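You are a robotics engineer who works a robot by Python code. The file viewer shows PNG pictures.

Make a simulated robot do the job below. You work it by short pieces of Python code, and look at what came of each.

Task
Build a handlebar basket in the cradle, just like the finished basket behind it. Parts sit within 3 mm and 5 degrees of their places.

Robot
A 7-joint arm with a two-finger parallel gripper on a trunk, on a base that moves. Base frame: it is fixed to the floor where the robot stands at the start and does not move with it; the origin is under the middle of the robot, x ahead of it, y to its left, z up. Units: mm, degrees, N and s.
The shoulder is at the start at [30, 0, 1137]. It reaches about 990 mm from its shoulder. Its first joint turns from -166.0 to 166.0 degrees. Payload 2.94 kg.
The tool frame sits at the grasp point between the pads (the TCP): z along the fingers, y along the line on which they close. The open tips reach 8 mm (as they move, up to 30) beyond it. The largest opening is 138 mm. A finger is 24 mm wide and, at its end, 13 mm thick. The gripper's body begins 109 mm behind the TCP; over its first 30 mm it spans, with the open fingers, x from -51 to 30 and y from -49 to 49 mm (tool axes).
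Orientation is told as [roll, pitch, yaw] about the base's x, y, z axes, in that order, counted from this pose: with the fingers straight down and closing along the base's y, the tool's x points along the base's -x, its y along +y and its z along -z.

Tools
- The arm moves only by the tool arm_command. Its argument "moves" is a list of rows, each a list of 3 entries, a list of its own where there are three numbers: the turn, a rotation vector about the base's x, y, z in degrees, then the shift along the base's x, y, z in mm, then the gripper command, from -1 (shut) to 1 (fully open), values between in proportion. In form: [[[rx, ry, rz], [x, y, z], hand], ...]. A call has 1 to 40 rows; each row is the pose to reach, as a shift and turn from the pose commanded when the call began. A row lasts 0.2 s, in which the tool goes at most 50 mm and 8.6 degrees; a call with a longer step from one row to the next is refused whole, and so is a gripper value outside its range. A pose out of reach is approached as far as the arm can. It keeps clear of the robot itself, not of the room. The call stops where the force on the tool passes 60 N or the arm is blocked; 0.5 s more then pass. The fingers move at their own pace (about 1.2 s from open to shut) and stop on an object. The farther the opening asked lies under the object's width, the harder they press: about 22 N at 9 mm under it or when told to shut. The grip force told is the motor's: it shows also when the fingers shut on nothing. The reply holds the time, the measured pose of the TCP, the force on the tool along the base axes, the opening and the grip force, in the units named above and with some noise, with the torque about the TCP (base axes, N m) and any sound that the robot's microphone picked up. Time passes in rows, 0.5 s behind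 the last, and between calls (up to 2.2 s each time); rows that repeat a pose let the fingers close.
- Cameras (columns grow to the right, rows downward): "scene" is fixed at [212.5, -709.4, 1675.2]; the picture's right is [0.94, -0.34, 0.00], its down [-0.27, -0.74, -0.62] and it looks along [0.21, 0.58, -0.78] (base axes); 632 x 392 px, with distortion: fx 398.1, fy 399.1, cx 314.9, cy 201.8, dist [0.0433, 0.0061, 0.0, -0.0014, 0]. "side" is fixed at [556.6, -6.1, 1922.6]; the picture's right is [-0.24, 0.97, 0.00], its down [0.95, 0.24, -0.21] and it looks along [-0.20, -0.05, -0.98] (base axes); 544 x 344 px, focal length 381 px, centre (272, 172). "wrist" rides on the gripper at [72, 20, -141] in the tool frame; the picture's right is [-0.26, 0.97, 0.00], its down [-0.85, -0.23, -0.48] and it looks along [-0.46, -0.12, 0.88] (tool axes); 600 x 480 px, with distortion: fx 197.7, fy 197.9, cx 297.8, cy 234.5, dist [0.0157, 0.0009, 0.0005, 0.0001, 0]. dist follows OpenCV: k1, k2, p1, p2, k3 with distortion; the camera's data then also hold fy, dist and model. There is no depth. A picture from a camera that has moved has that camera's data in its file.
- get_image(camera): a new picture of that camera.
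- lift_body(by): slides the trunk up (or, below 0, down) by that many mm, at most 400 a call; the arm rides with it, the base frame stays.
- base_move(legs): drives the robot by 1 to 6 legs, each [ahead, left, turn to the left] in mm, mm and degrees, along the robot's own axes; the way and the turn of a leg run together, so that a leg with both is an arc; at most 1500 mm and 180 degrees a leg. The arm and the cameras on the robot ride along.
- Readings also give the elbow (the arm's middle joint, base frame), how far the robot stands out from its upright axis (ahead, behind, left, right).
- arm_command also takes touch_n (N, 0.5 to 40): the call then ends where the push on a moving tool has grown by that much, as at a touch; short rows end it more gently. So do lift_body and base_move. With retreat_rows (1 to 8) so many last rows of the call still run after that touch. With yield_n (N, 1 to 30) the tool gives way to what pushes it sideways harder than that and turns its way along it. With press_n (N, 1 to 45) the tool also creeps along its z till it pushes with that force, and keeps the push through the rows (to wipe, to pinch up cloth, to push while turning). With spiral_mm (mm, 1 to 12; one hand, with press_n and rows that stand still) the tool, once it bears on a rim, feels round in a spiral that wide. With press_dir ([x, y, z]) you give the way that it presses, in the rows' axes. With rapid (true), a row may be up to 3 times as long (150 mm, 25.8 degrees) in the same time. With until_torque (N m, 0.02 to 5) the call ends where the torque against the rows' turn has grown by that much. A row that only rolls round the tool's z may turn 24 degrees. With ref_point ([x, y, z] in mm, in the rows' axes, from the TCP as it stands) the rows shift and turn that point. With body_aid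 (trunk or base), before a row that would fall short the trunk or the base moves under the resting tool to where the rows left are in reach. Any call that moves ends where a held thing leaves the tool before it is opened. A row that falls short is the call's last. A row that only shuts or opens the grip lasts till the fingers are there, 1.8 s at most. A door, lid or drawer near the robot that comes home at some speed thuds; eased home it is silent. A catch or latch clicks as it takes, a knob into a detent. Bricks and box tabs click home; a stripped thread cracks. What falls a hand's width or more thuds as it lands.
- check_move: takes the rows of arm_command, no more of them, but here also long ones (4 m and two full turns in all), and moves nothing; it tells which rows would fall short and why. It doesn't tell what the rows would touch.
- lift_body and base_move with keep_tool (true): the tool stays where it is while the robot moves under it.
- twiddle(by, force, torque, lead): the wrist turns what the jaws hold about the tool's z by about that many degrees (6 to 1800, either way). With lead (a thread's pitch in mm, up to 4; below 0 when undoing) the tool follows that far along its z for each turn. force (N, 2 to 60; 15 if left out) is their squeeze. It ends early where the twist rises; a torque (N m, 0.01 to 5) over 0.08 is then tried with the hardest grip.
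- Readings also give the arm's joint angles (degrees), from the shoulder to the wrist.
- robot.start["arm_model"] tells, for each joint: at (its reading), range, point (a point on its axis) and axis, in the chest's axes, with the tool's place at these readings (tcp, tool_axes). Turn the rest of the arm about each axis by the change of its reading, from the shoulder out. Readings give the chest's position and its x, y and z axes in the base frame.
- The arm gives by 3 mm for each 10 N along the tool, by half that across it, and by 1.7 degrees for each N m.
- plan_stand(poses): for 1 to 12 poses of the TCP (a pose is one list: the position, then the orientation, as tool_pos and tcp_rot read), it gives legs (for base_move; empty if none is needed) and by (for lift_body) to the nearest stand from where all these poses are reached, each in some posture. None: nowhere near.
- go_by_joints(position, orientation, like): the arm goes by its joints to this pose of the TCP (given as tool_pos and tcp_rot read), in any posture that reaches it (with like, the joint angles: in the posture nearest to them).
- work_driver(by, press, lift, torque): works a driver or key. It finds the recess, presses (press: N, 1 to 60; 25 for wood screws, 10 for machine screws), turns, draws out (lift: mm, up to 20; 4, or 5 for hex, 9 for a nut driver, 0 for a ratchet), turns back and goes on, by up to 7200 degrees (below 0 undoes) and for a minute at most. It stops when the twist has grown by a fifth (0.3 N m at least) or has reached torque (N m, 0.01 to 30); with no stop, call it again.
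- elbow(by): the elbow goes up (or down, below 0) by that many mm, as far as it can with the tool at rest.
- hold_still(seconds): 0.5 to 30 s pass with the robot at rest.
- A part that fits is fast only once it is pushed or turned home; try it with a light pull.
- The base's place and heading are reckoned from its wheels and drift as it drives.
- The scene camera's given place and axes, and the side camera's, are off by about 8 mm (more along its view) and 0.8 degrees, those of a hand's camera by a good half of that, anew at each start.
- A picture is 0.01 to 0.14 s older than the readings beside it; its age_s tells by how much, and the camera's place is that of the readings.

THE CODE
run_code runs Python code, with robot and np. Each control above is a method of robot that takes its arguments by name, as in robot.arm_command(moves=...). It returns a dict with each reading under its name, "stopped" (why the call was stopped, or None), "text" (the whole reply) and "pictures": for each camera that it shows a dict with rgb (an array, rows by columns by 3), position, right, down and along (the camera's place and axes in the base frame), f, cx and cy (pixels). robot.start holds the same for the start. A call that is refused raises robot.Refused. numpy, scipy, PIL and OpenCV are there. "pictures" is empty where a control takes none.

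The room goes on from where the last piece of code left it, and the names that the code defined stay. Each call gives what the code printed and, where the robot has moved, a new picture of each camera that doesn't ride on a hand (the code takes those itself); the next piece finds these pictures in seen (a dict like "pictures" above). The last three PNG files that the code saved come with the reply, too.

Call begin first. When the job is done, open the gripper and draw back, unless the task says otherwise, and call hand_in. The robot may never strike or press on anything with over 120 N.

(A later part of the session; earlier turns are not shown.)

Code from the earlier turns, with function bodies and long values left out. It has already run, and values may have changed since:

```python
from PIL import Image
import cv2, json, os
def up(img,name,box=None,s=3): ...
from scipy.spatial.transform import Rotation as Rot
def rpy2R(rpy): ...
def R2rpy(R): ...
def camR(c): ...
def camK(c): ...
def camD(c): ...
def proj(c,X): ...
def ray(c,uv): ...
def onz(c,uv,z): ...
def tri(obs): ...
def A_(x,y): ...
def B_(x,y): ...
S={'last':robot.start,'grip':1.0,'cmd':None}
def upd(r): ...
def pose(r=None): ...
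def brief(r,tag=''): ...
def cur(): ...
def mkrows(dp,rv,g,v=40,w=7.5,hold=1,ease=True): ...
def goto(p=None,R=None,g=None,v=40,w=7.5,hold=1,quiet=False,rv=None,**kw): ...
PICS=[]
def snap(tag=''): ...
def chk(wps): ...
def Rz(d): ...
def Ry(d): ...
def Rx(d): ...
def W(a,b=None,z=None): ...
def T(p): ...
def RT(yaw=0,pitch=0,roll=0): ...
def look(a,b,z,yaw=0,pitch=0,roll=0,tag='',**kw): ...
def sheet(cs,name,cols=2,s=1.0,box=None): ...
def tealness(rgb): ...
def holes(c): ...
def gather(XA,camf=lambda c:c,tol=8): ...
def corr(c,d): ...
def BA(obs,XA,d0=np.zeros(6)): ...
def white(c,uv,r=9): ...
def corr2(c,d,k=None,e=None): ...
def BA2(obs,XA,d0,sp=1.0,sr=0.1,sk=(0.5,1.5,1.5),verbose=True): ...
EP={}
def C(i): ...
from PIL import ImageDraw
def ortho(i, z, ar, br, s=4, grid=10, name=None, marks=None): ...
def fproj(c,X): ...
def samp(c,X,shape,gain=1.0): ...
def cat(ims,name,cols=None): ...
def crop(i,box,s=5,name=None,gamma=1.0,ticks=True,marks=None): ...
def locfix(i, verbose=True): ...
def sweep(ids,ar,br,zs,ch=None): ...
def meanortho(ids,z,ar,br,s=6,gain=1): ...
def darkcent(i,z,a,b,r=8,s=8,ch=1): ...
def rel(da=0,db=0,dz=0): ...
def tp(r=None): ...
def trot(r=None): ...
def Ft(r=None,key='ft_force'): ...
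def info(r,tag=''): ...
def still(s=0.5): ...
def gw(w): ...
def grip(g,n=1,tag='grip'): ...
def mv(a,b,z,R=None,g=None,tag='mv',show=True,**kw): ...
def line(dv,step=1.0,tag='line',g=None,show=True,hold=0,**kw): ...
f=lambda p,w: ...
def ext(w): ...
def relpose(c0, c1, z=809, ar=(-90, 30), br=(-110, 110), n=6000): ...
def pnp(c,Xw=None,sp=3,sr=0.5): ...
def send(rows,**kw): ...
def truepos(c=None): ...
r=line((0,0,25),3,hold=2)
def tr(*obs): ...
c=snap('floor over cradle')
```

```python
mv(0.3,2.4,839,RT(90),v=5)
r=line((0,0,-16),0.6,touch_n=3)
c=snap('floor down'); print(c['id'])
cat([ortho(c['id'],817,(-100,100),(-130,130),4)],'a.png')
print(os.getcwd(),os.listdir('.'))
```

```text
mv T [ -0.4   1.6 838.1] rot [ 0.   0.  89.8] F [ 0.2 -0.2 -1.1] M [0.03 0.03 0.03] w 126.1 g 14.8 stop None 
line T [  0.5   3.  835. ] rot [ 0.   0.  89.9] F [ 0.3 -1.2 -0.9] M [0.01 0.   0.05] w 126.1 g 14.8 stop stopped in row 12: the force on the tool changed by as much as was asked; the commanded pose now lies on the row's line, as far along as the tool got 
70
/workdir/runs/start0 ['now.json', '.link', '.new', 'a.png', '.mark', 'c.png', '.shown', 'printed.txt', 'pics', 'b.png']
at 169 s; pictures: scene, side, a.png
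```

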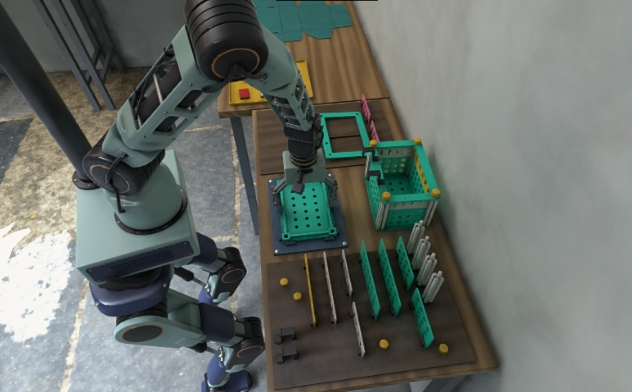

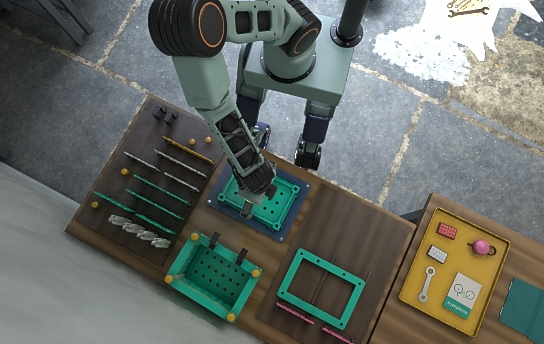

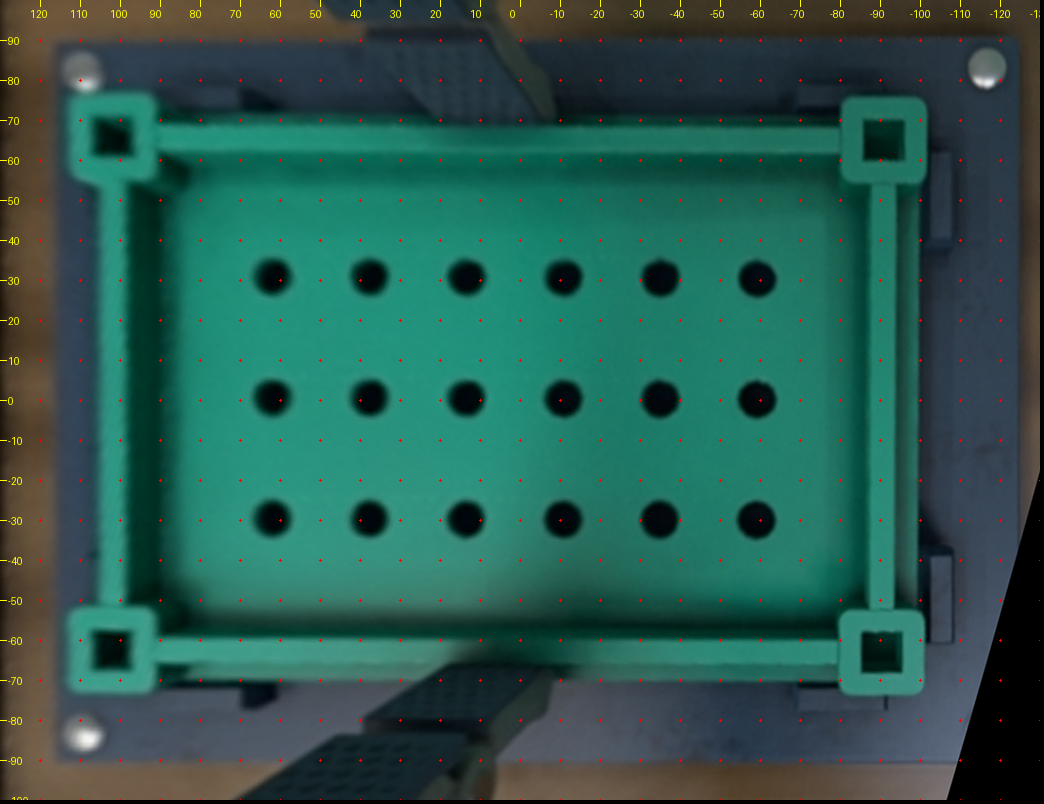

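View /workdir/runs/start0/b.png

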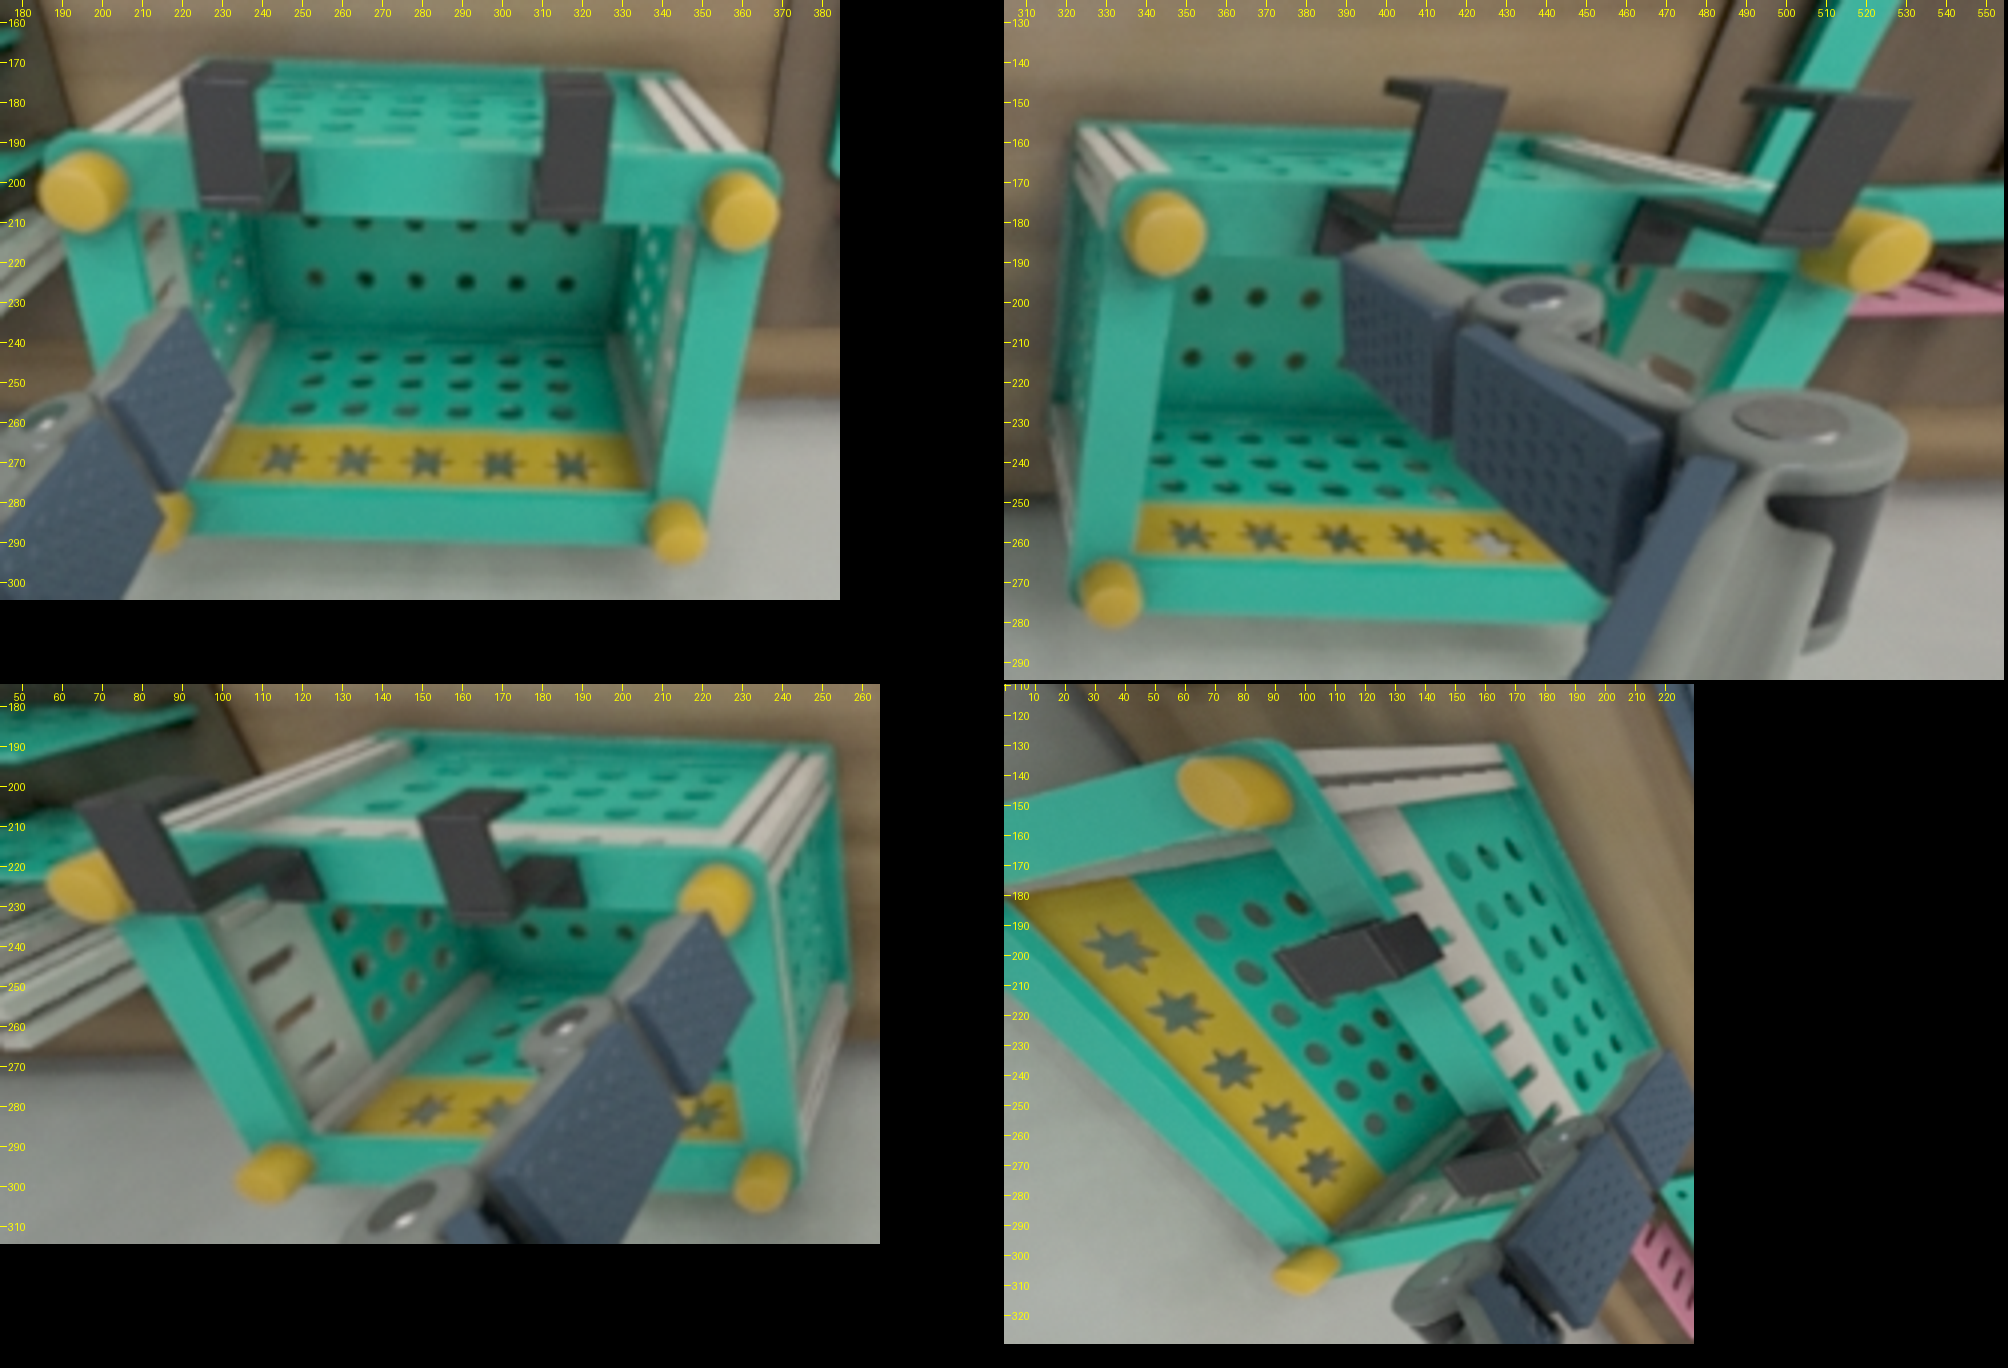

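```python
line((0,0,3),1.5)
line((0,-2.3,0),1.2)
r=line((0,0,-14),0.6,touch_n=3)
c=snap('floor down'); print(c['id'])
ortho(c['id'],817,(-100,100),(-130,130),4,name='a.png')
```

```text
line T [ -0.4   2.9 836.8] rot [ 0.1 -0.1 89.8] F [ 0.6 -0.2 -1.5] M [-0.02 -0.05  0.  ] w 126.1 g 14.2 stop None 
line T [  1.7  -0.1 838.2] rot [ 0.   0.  89.9] F [ 0.7  0.1 -1.8] M [0.03 0.03 0.  ] w 126.1 g 14.7 stop None 
line T [  1.8   1.9 828.7] rot [-0.  -0.1 90. ] F [ 0.1  0.9 -1.5] M [0.06 0.   0.06] w 126.1 g 14.4 stop stopped in row 20: the force on the tool changed by as much as was asked; the commanded pose now lies on the row's line, as far along as the tool got 
71
at 175 s; pictures: scene, side, a.png
```

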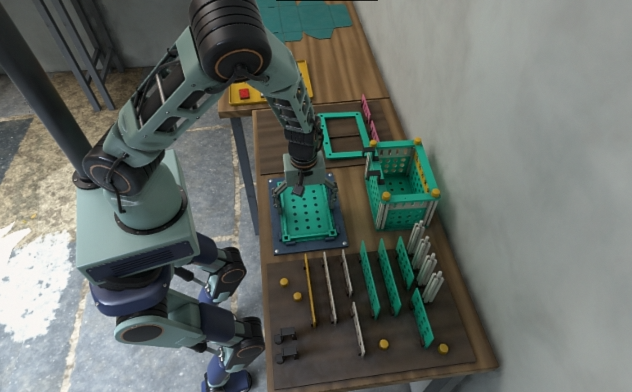

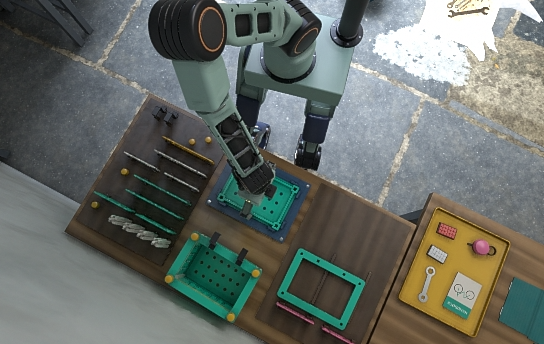

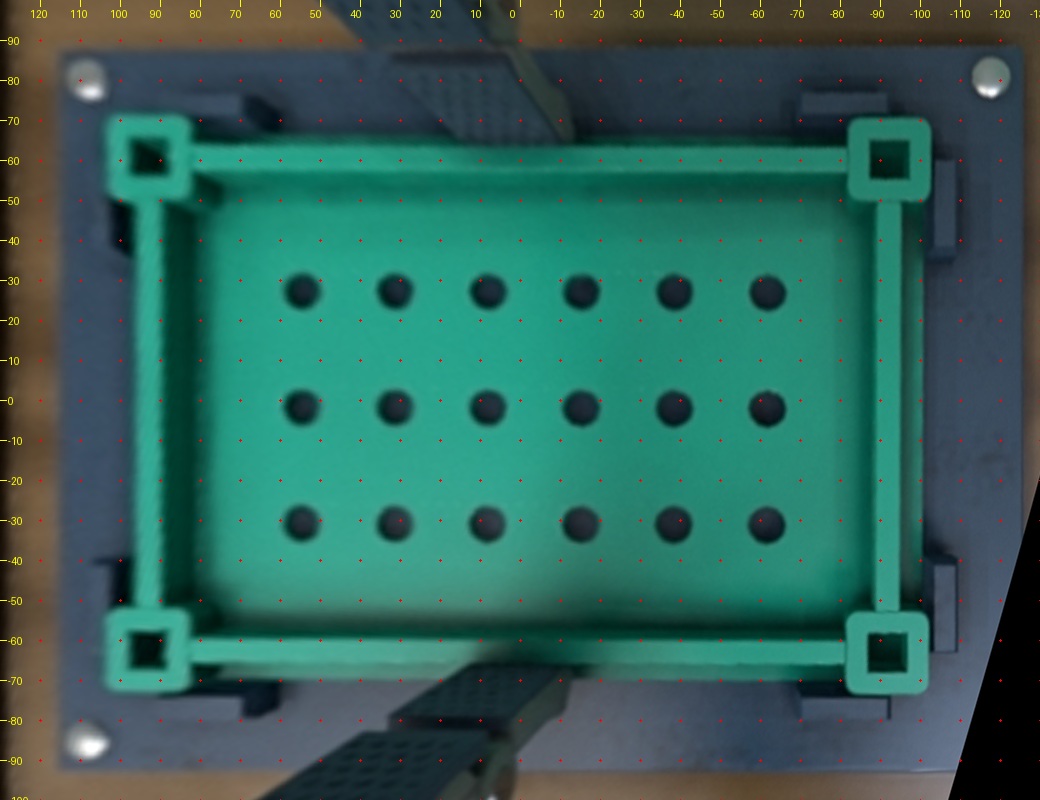

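```python
M=[];MR=[]
for c in PICS[1:25]:
    R=rpy2R(c['trot']); M.append((c['position']-c['tp'])@R); MR.append(R.T@camR(c))
MOUNT=np.mean(M,0); MOUNTR=Rot.from_matrix(np.array(MR)).mean().as_matrix(); print(MOUNT,np.std(M,0))
def snap(tag=''):
    r=robot.get_image(camera='wrist'); c=dict(r['pictures']['wrist']); c['tag']=tag
    R=camR(c)@MOUNTR.T; c['R']=R; c['tp']=c['position']-R@MOUNT; c['trot']=R2rpy(R); c['width']=S['last']['width']
    PICS.append(c); c['id']=len(PICS)-1
    return c
info(still()); print(T(snap()['tp']))
grip(1.0,2)
line((0,0,30),5)
mv(0,20,900,RT(90))
ids=[]
ids.append(look(0,30,900,90)['id']); ids.append(look(30,0,900,15)['id']); ids.append(look(0,-30,900,-75)['id'])
cat([ortho(i,817,(-100,100),(-130,130),3.5) for i in ids],'a.png',2)
```

```text
[  72.83   19.56 -141.11] [0.72 0.65 0.76]
 T [  1.8   1.9 828.4] rot [ 0.  0. 90.] F [-0.2  0.7 -1.2] M [-0.01 -0.    0.01] w 126.1 g 14.2 stop None 
[ -1.2   -0.37 827.87]
grip T [  1.9   1.9 828.4] rot [ 0.  0. 90.] F [-0.1 -0.2 -0.6] M [ 0.02  0.   -0.02] w 138.1 g 0.1 stop None 
line T [  1.5  -1.9 859.2] rot [-0.1  0.  90.1] F [-0.7 -0.1  0.1] M [ 0.02 -0.01  0.06] w 138.1 g 0.1 stop None 
mv T [  0.7  19.8 899.4] rot [ 0.  0. 90.] F [0.4 0.3 0.4] M [-0.03 -0.02  0.01] w 138.1 g 0.1 stop None 
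73  T [ -0.29  30.71 899.6 ] [0.0, 0.0, 77.5] err [-0.13  0.75 -0.4 ] q [39.5, 30.9, 52.5, 130.3, -41.9, 37.5, -33.5]
74  T [ 31.31  -0.09 899.6 ] [0.3, -0.2, 2.7] err [ 1.26 -0.37 -0.4 ] q [29.3, 26.4, 33.8, 126.5, -26.0, 33.7, 20.8]
75  T [  0.57 -29.63 898.6 ] [0.0, -0.1, -87.3] err [ 0.64  0.24 -1.4 ] q [15.7, 19.7, 13.5, 132.9, -9.6, 28.3, 92.8]
at 188 s; pictures: scene, side, a.png
```

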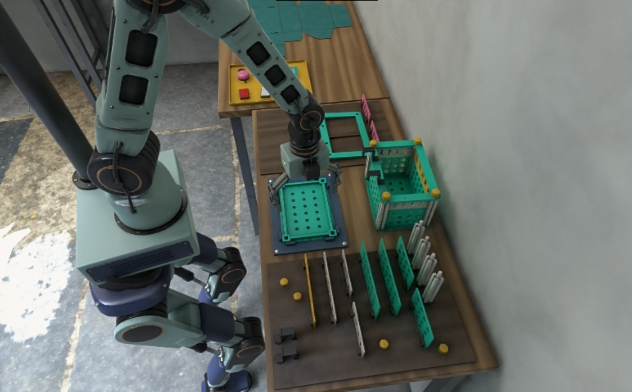

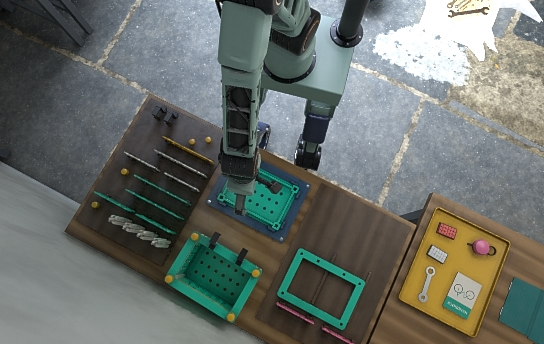

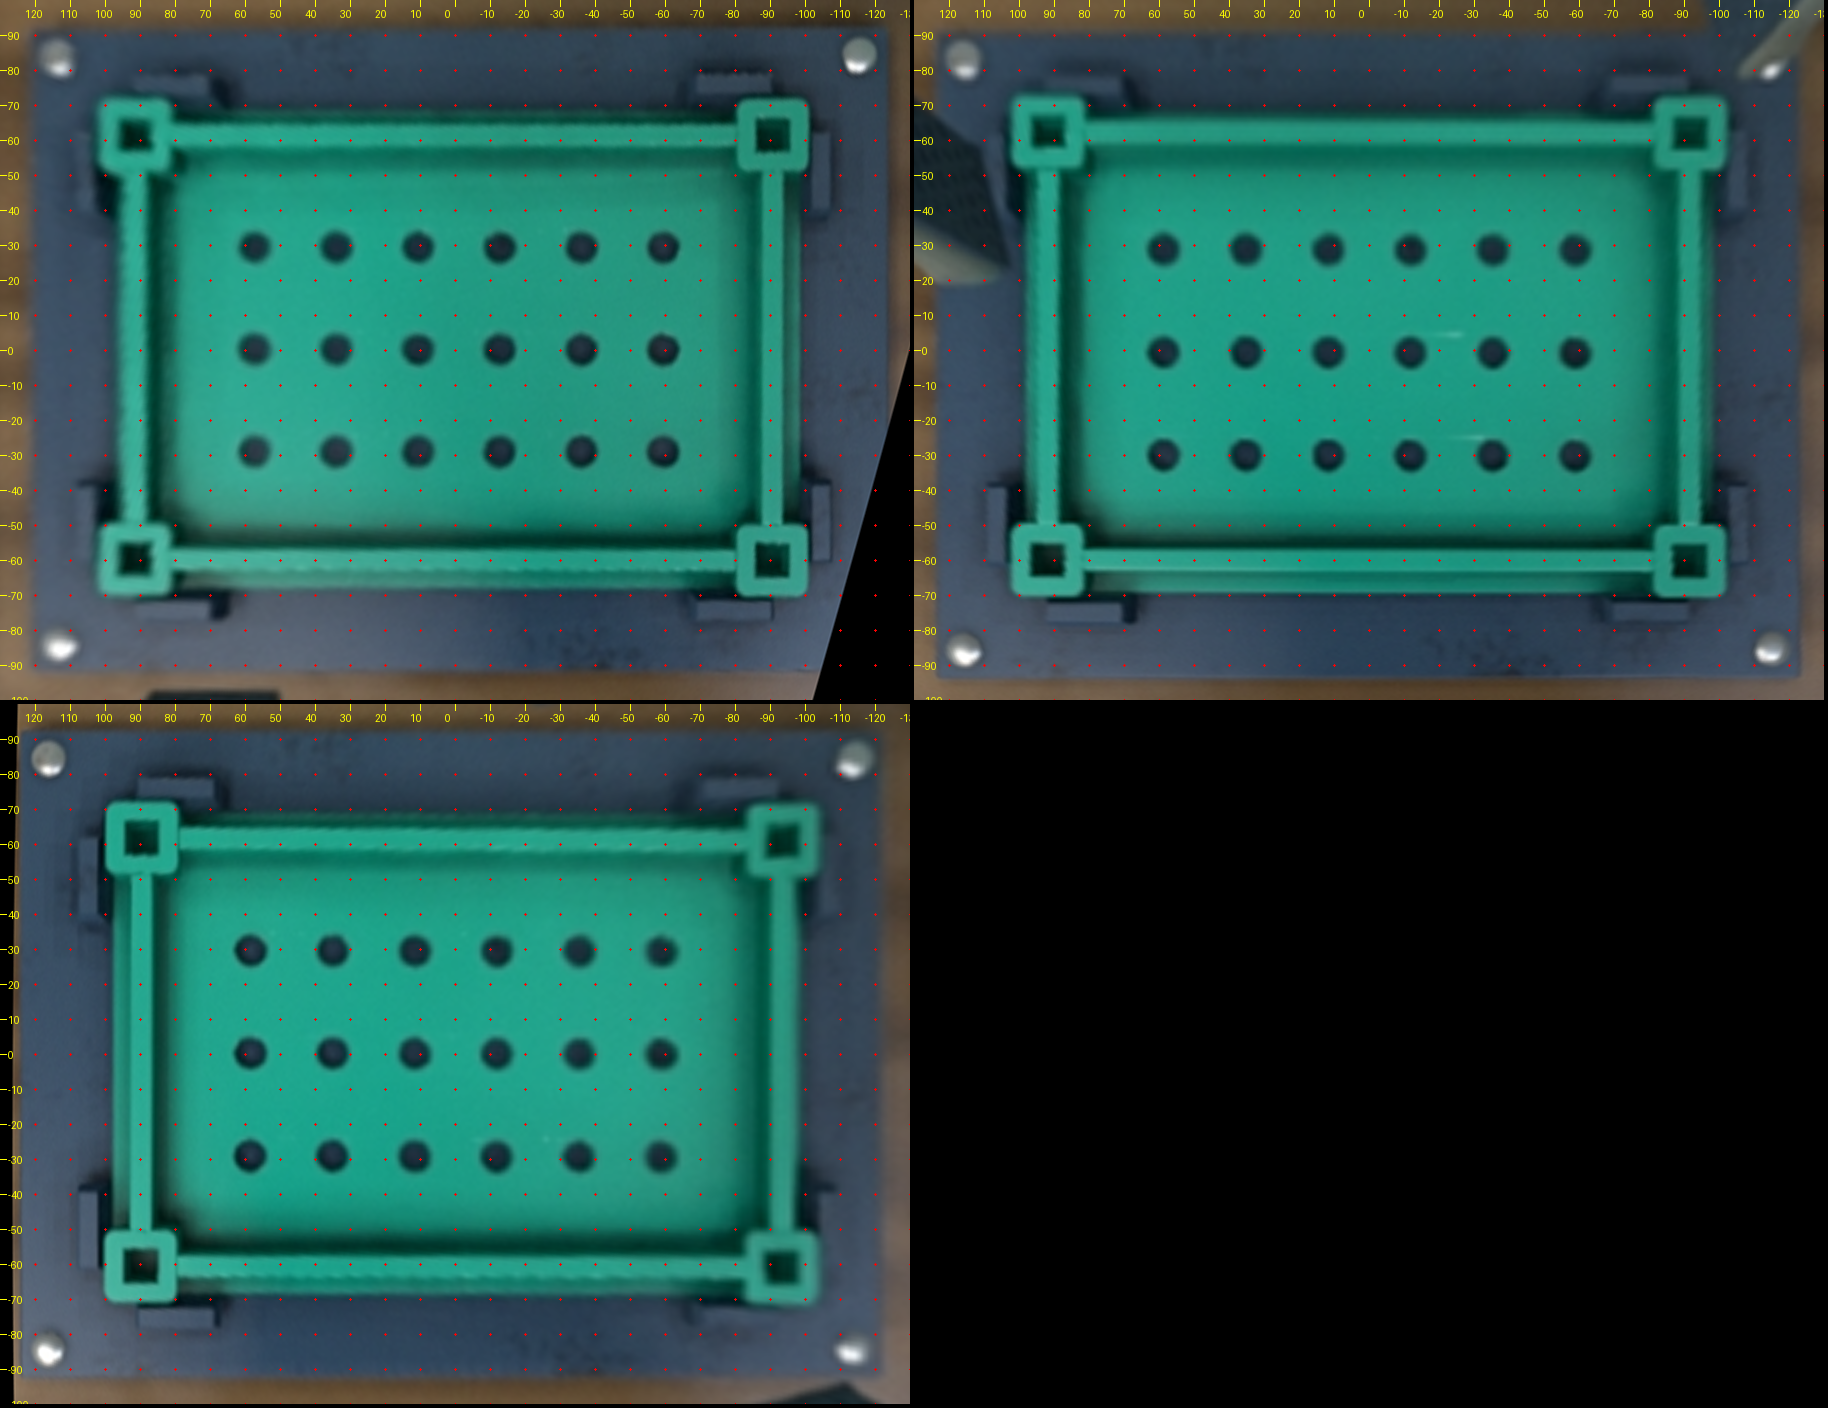

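```python
for c in PICS:
    if 'R' not in c:
        R=camR(c)@MOUNTR.T; c['R']=R; c['rd']=c['tp'].copy(); c['tp']=c['position']-R@MOUNT
js=[c for c in PICS if c['tag']=='jit'][12:]
cmd=np.zeros(3); p0=np.array([-39,330,860.])
for c,dv in zip(js,[(0,0,0)]+[(0.5,0,0)]*5+[(0,0.5,0)]*5+[(0,0,-0.5)]*5+[(-2.5,-2.5,2.5),(0,0,5),(0,0,-5),(0,0,5),(0,0,-5),(0,0,-5),(0,0,-5)]):
    cmd+=dv; e,n,rms=pnp(c,sr=0.15)
    print(cmd,'read',T(c['rd'])-p0-cmd,'camread',T(c['tp'])-p0-cmd,'true',T(c['tp']+e[:3])-p0-cmd)
```

```text
[0. 0. 0.] read [-0.36  0.34  2.1 ] camread [-1.29  0.69  3.08] true [-0.1   0.53  1.63]
[0.5 0.  0. ] read [-0.98  1.34  2.1 ] camread [-1.81  0.68  3.17] true [-0.64  0.44  1.74]
[1. 0. 0.] read [-1.48  1.34  2.1 ] camread [-2.31  0.67  3.17] true [-1.1   0.45  1.73]
[1.5 0.  0. ] read [-1.72  0.17  1.1 ] camread [-1.33  0.36  1.87] true [-0.54  0.29  1.78]
[2. 0. 0.] read [-2.32  0.15  1.  ] camread [-1.8   0.37  1.88] true [-1.11  0.34  1.76]
[2.5 0.  0. ] read [-0.61 -0.59  1.8 ] camread [-0.68  0.17  0.31] true [-0.21  0.05  1.09]
[2.5 0.5 0. ] read [ 0.2  -0.09  0.8 ] camread [-0.9   1.73  1.54] true [0.05 0.6  1.21]
[2.5 1.  0. ] read [ 0.17 -0.5   0.8 ] camread [-0.89  1.28  1.47] true [0.02 0.1  1.17]
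[2.5 1.5 0. ] read [-0.09  0.18  2.1 ] camread [-0.4   1.21  1.05] true [0.17 0.63 1.16]
[2.5 2.  0. ] read [-0.09 -0.32  2.1 ] camread [-0.4   0.75  0.98] true [0.15 0.13 1.13]
[2.5 2.5 0. ] read [-0.29  0.56  1.6 ] camread [-0.54 -0.02  1.04] true [0.26 0.59 1.15]
[ 2.5  2.5 -0.5] read [-0.41  0.64  0.4 ] camread [-0.36  0.55  0.14] true [0.26 0.52 0.57]
[ 2.5  2.5 -1. ] read [-0.51  0.62  0.9 ] camread [-0.46  0.55  0.74] true [0.18 0.53 1.1 ]
[ 2.5  2.5 -1.5] read [-0.51  0.62  1.5 ] camread [-0.46  0.54  1.24] true [0.21 0.52 1.63]
[ 2.5  2.5 -2. ] read [-0.51  0.62  2.  ] camread [-0.46  0.54  1.74] true [0.2  0.52 2.14]
[ 2.5  2.5 -2.5] read [-0.23  1.19  2.6 ] camread [-1.4   1.08  1.  ] true [0.38 0.6  1.54]
[0. 0. 0.] read [1.14 0.47 1.6 ] camread [0.62 1.03 2.26] true [0.91 0.75 1.53]
[0. 0. 5.] read [-0.09  0.51  1.2 ] camread [ 0.73 -0.16  2.18] true [0.77 0.78 1.39]
[0. 0. 0.] read [0.07 1.16 1.4 ] camread [0.71 0.49 0.59] true [0.83 0.65 0.84]
[0. 0. 5.] read [-0.96  1.65  1.5 ] camread [-2.37  0.12  3.16] true [-0.22  0.95  1.85]
[0. 0. 0.] read [-1.  -0.   0.6] camread [-1.44  1.39  1.56] true [-0.23  0.14  1.44]
[ 0.  0. -5.] read [-0.75  0.26  0.  ] camread [-1.16 -0.01  0.45] true [-0.19 -0.3   0.91]
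[  0.   0. -10.] read [-1.11 -1.36  1.  ] camread [-0.9   0.88  1.36] true [-0.27 -0.08  1.2 ]
at 188 s; pictures: none, as the robot has not moved
```

```python
HL=np.array([[a,b,0.] for a in (-30,0,30) for b in (-60,-36,-12,12,36,60)])
FL={'p':np.array([0.,0,812.5]),'yaw':0.0}
def Fw(x): return W(np.array(x,float)@Rz(FL['yaw']).T+FL['p'])
HW=Fw(HL)
for i in (73,74,75):
    e,n,rms=pnp(PICS[i],sr=0.5); c=PICS[i]
    # where the floor centre appears with the uncorrected camera
    Rr=Rot.from_rotvec(e[3:],degrees=True).as_matrix(); ctr=Rr.T@(Fw([0,0,0])-e[:3]-c['tp'])+c['tp']
    print(i,n,round(rms,2),T(ctr),-e[3:])
cat([crop(17,(235,165,395,225),7,None,0.8),crop(23,(315,110,395,270),5,None,0.8),crop(18,(270,225,420,305),7,None,0.8),crop(22,(390,30,560,200),5,None,0.8)],'a.png',2)
```

```text
73 18 0.03 [  0.56   0.01 810.72] [ 0.11 -0.02 -0.07]
74 18 0.04 [  0.12   0.09 812.29] [ 0.06 -0.08 -0.11]
75 18 0.03 [  0.25  -1.   812.03] [-0.04  0.13 -0.17]
at 188 s; pictures: none, as the robot has not moved
```

View /workdir/runs/start0/a.png

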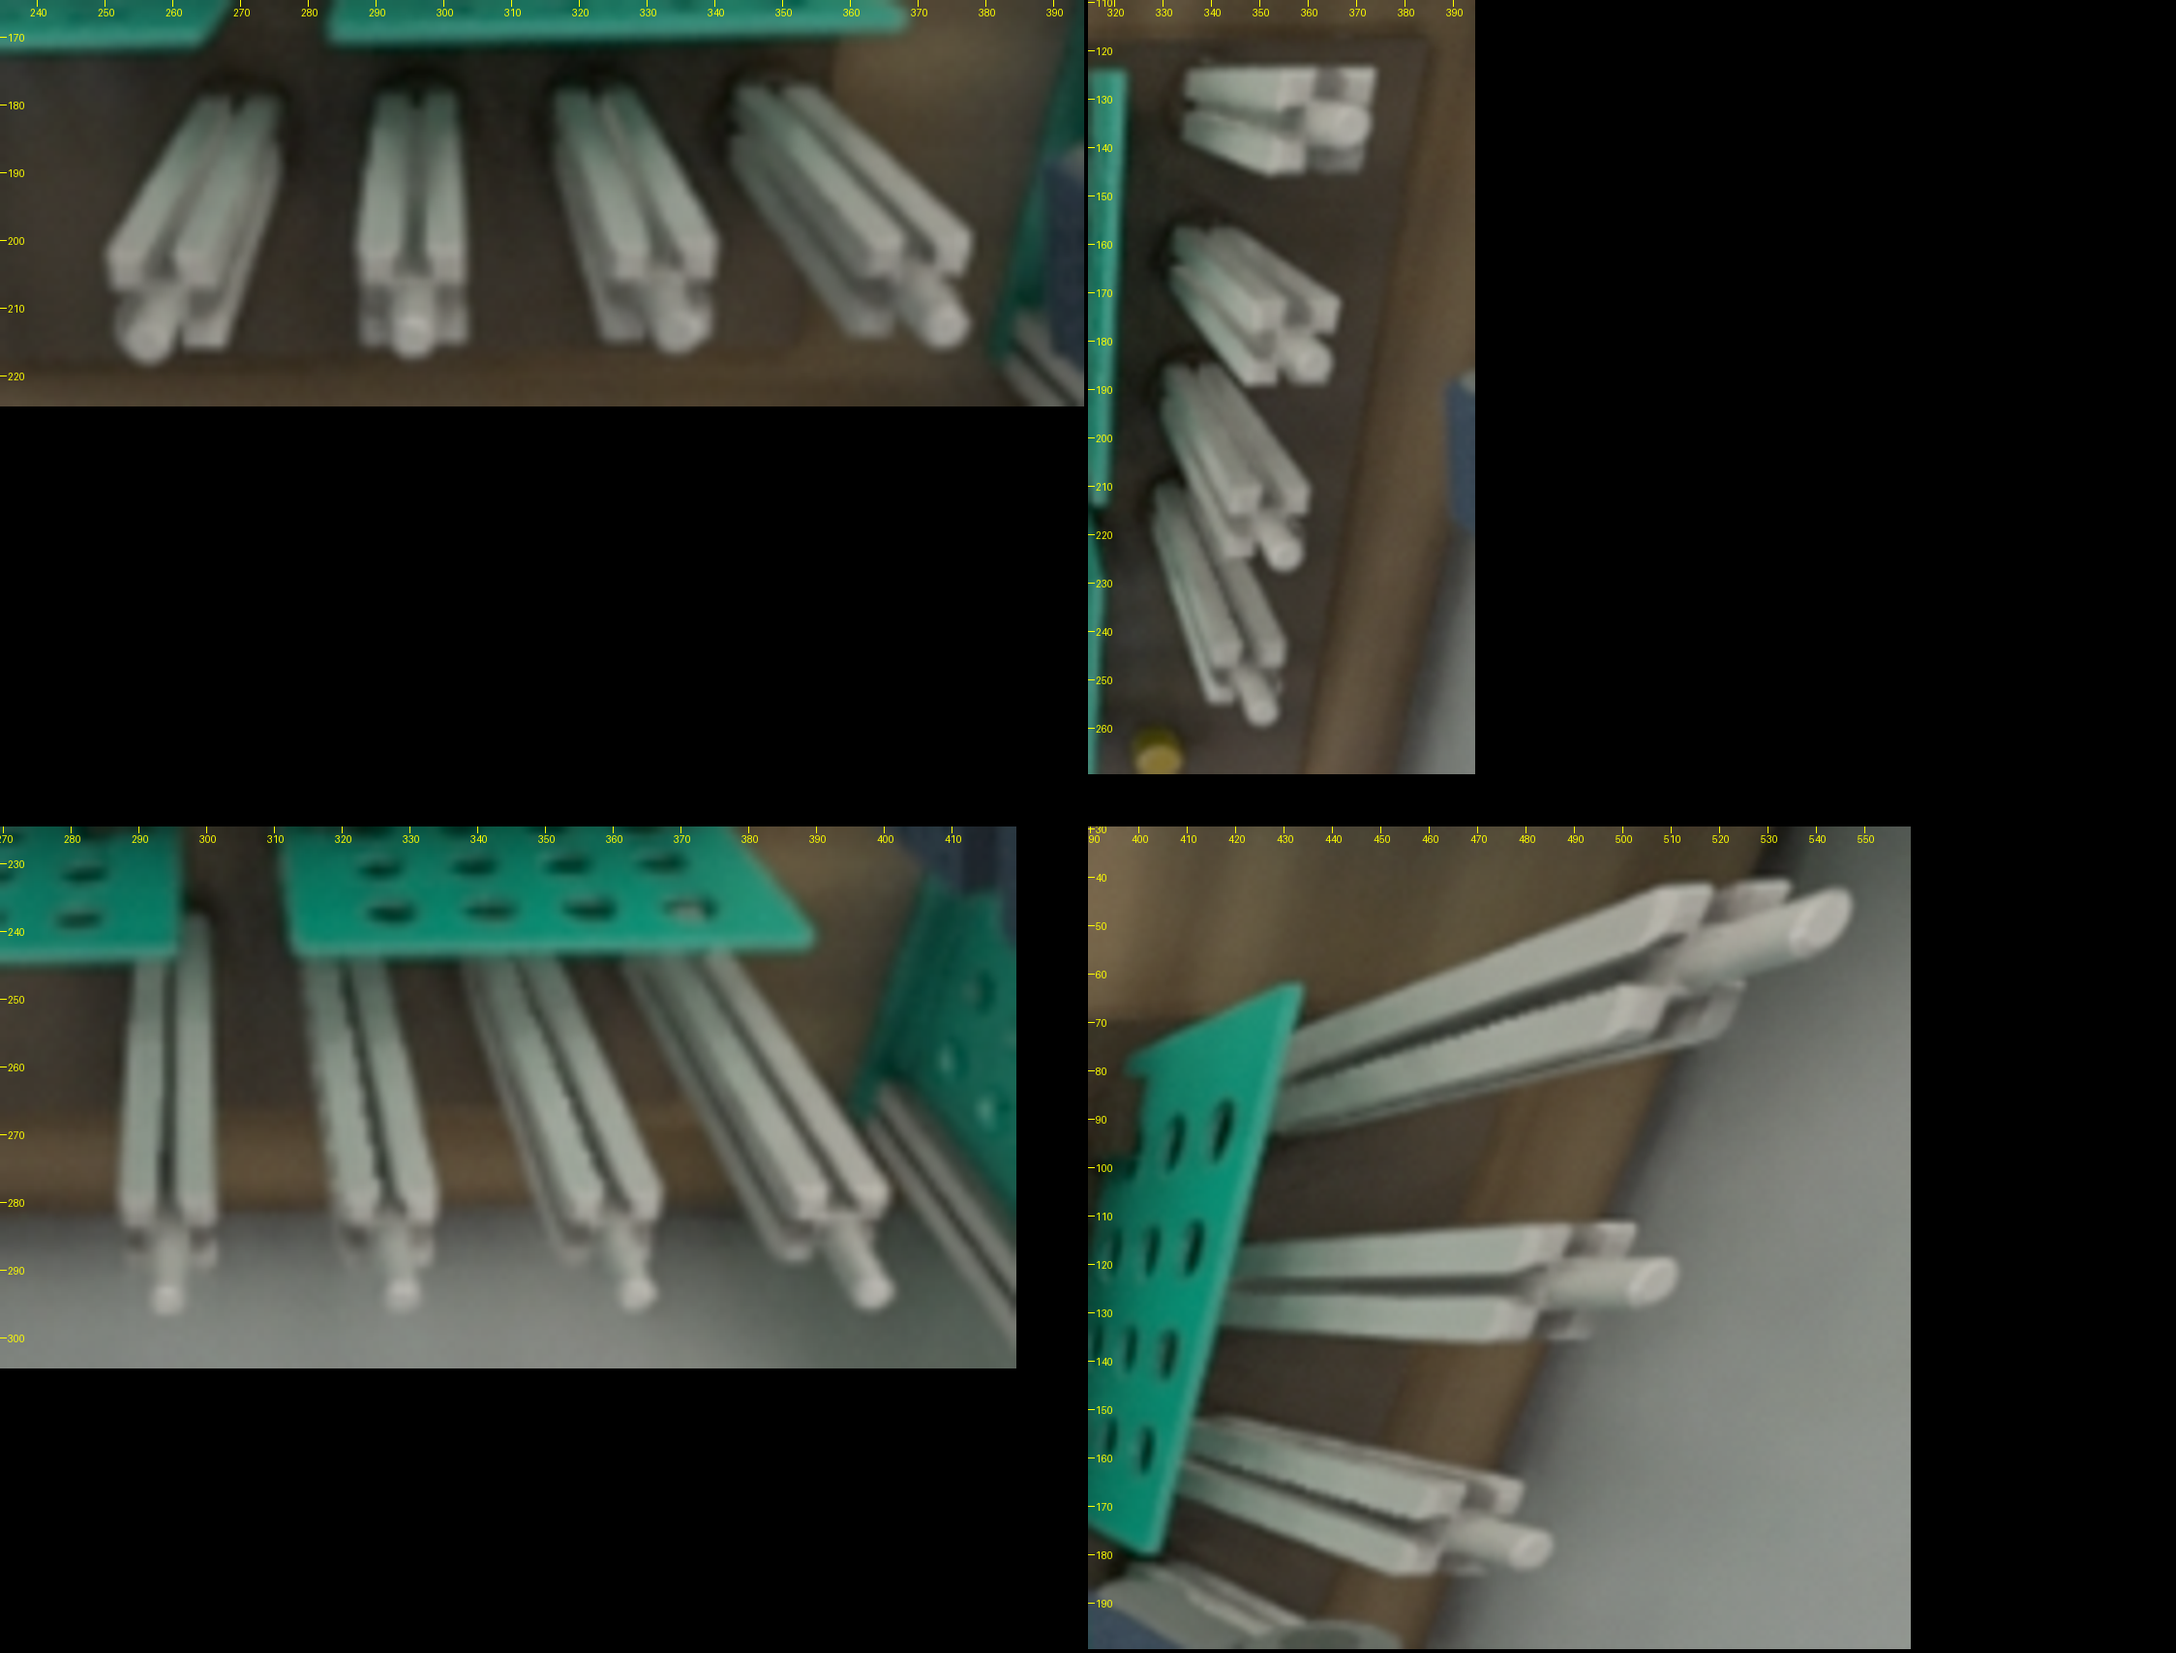

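```python
FL={'p':np.array([0.3,-0.3,812.0]),'yaw':-0.1}; HW=Fw(HL)
pp={17:[(373.8,212.4),(334.5,213.2),(295.5,213.9),(256.3,214.7)],23:[(369,135.5),(361,185),(355,224),(350.5,256.5)],18:[(398.5,293.2),(363.5,293.6),(329,294),(294.2,294.3)],22:[(541,49),(506.5,123.3),(481.3,179)]}
for j in range(4):
    print(tr(*[(i,v[j]) for i,v in pp.items() if len(v)>j]))
def vortho(i,axis,val,ur,zr,s=4,grid=10,name=None,gamma=1.0):
    # vertical plane a=val (axis 0; columns: b decreasing) or b=val (axis 1; columns: a increasing)
    c=C(i); zz=np.arange(zr[1],zr[0],-1/s); uu=np.arange(ur[1],ur[0],-1/s) if axis==0 else np.arange(ur[0],ur[1],1/s)
    Z,U=np.meshgrid(zz,uu,indexing='ij'); V=np.full(Z.size,float(val))
    X=W(np.c_[V,U.ravel(),Z.ravel()] if axis==0 else np.c_[U.ravel(),V,Z.ravel()])
    o=samp(c,X,Z.shape)
    if gamma!=1: o=(255*(o/255.)**gamma).astype(np.uint8)
    im=Image.fromarray(o); dr=ImageDraw.Draw(im)
    if grid:
        us=np.arange(np.ceil(ur[0]/grid)*grid,ur[1],grid); xs=(ur[1]-us)*s if axis==0 else (us-ur[0])*s
        for z in np.arange(np.ceil(zr[0]/grid)*grid,zr[1],grid):
            y=(zr[1]-z)*s; dr.text((2,y-5),'%d'%z,fill=(255,255,0))
            for x in xs: dr.ellipse([x-1,y-1,x+1,y+1],fill=(255,0,0))
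        for u,x in zip(us,xs): dr.text((x-10,2),'%d'%u,fill=(255,255,0))
    if name: im.save(name)
    return im
cat([ortho(i,z,(-30,280),(-430,-130),3) for i,z in ((17,880),(23,880),(19,845),(22,845))],'a.png',2)
```

```text
(array([ 247.4, -166.8,  942.2]), array([0.3, 0.4, 0.3, 0.1]))
(array([ 247. , -209.8,  942.6]), array([0.1, 0.1, 0. , 0.1]))
(array([ 246.9, -252.5,  942.6]), array([0.1, 0.2, 0. , 0.3]))
(array([ 247.5, -295.8,  941.7]), array([0.1, 0.1, 0.1]))
at 188 s; pictures: a.png
```

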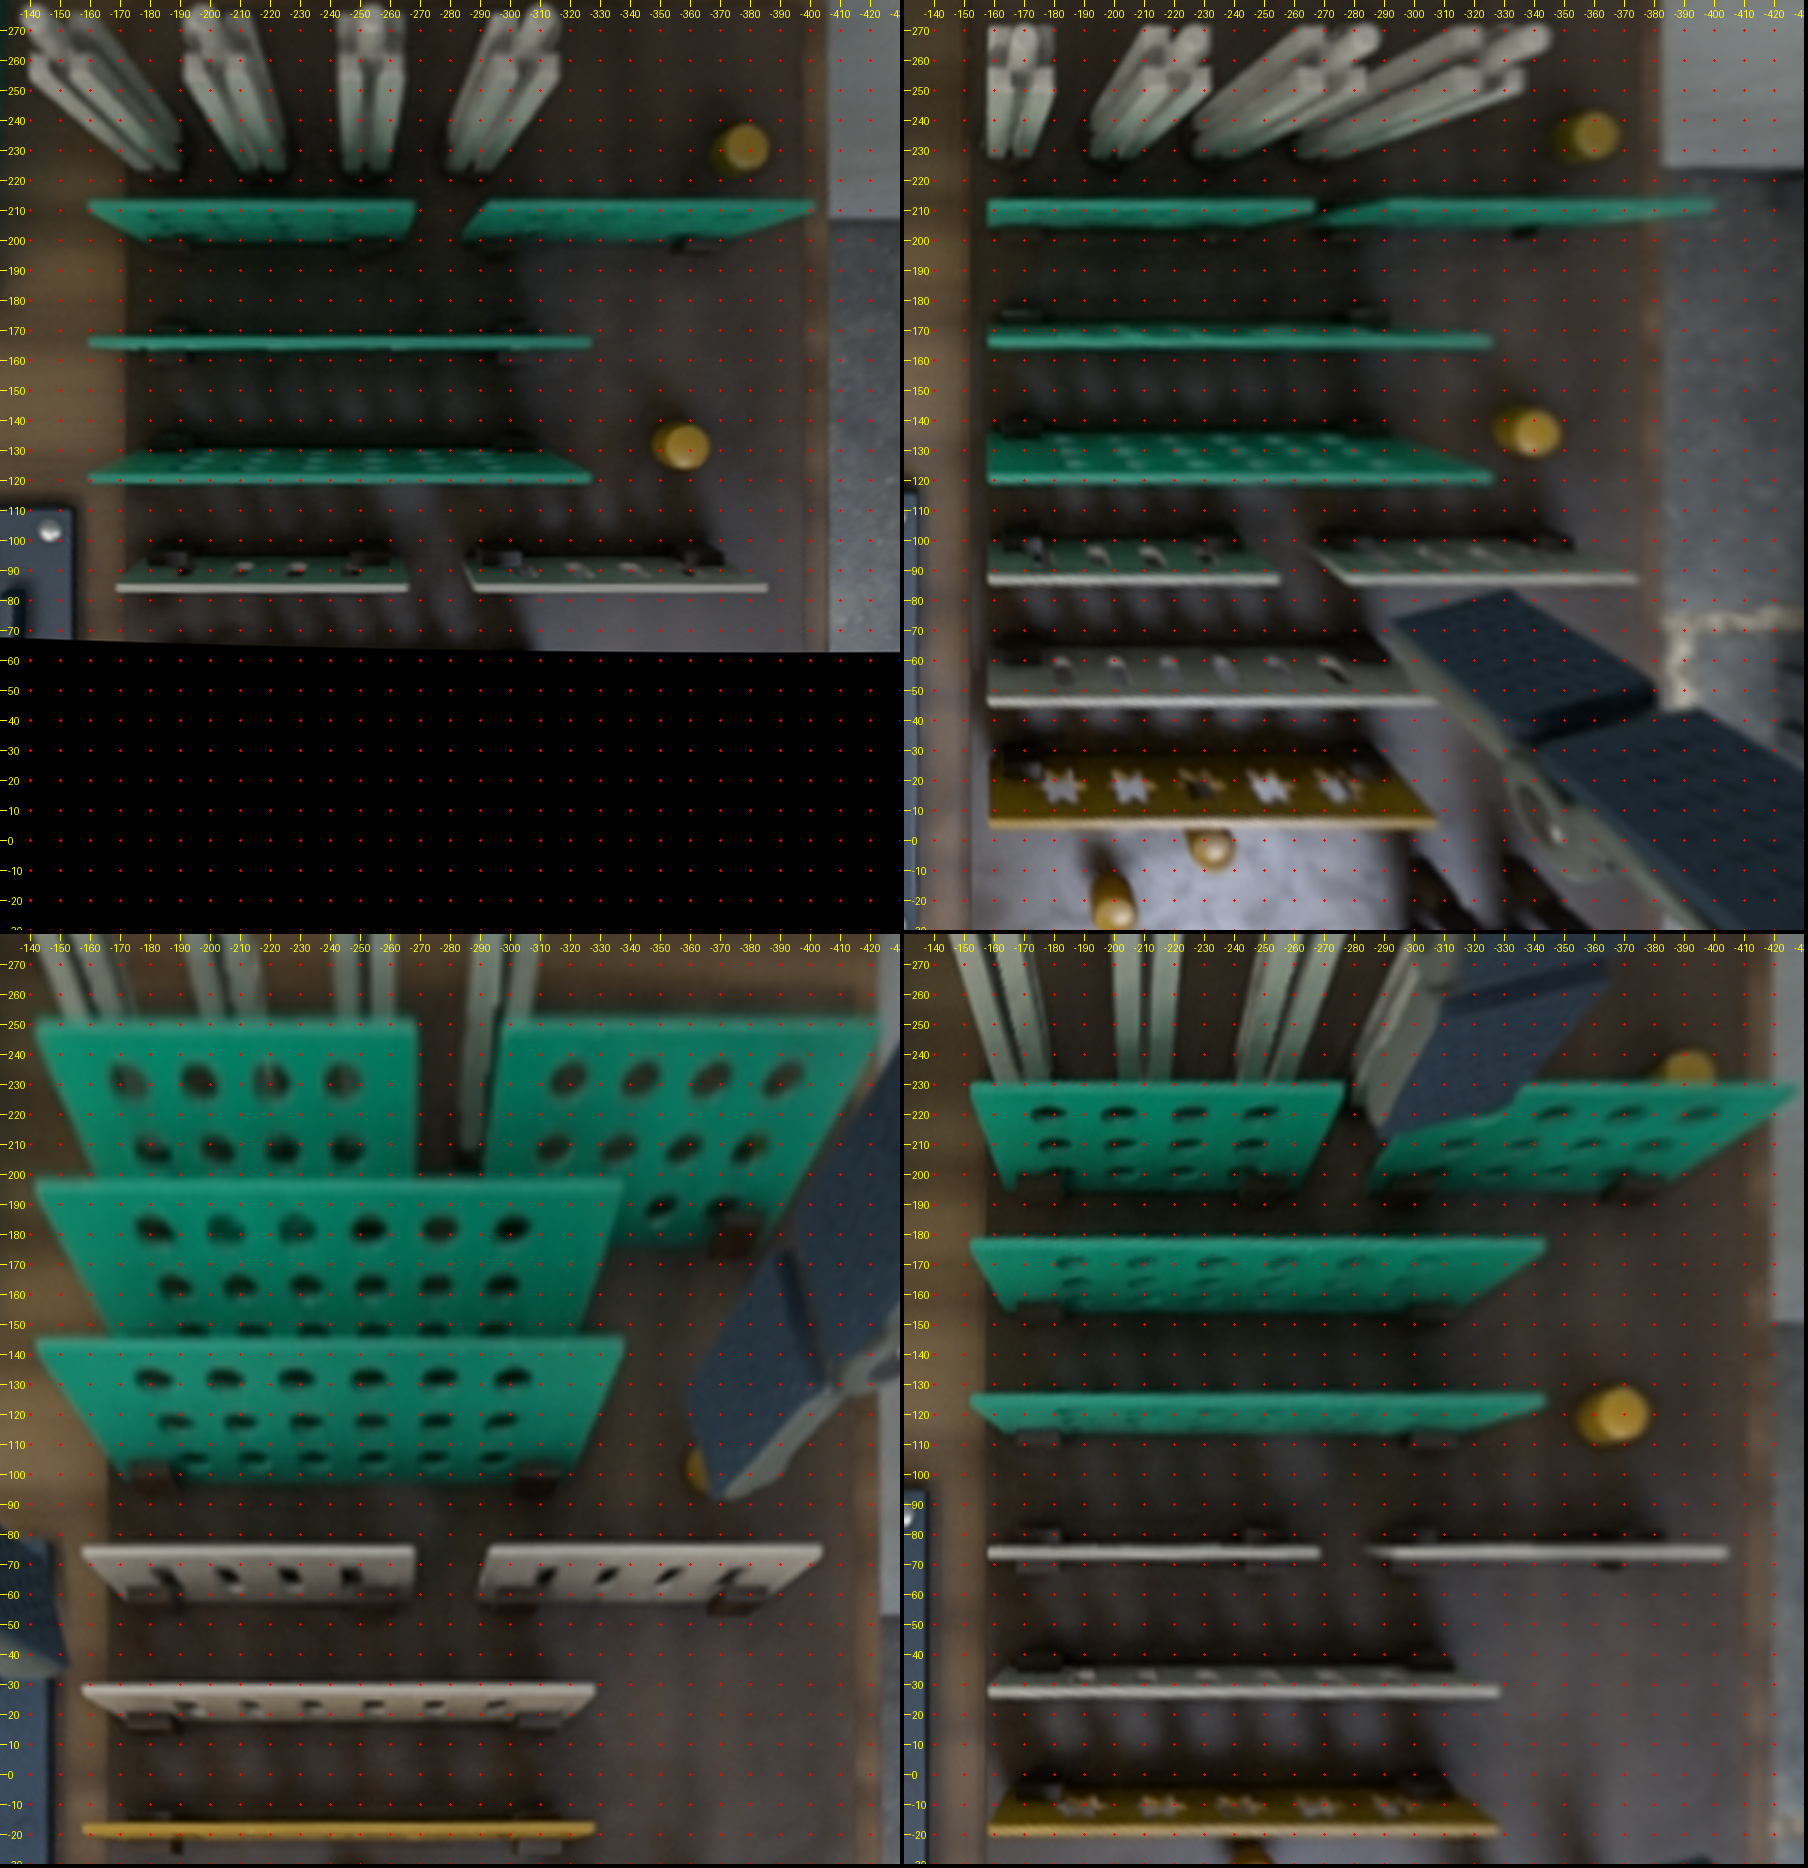

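```python
cat([vortho(i,0,239,(-320,-140),(795,955),4,gamma=0.7) for i in (17,18,22,16)],'a.png',2)
print(tr((15,(196.5,141.5)),(14,(193.5,203.5)),(16,(345,184)),(13,(65,227))))
print(tr((15,(392,148)),(14,(360,208.5)),(16,(526,188)),(13,(223,230))))
print(tr((15,(366,254)),(14,(344.5,289.5)),(13,(235,301))))
print('hook',tr((15,(229,87)),(14,(220,174)),(16,(410,144))),tr((15,(234.5,135)),(14,(224,207)),(16,(401,183.5))))
```

```text
(array([187.8, -80.9, 941.9]), array([0.3, 0.7, 0.4, 0.6]))
(array([196.8,  99.9, 940.7]), array([0.6, 0.9, 1.5, 0.8]))
(array([317.8,  94. , 938.8]), array([0.1, 0.1, 0. ]))
hook (array([151.6, -37. , 964.8]), array([0.3, 0.9, 1.2])) (array([182.1, -38.1, 967.6]), array([0.5, 0.3, 0.2]))
at 188 s; pictures: a.png
```

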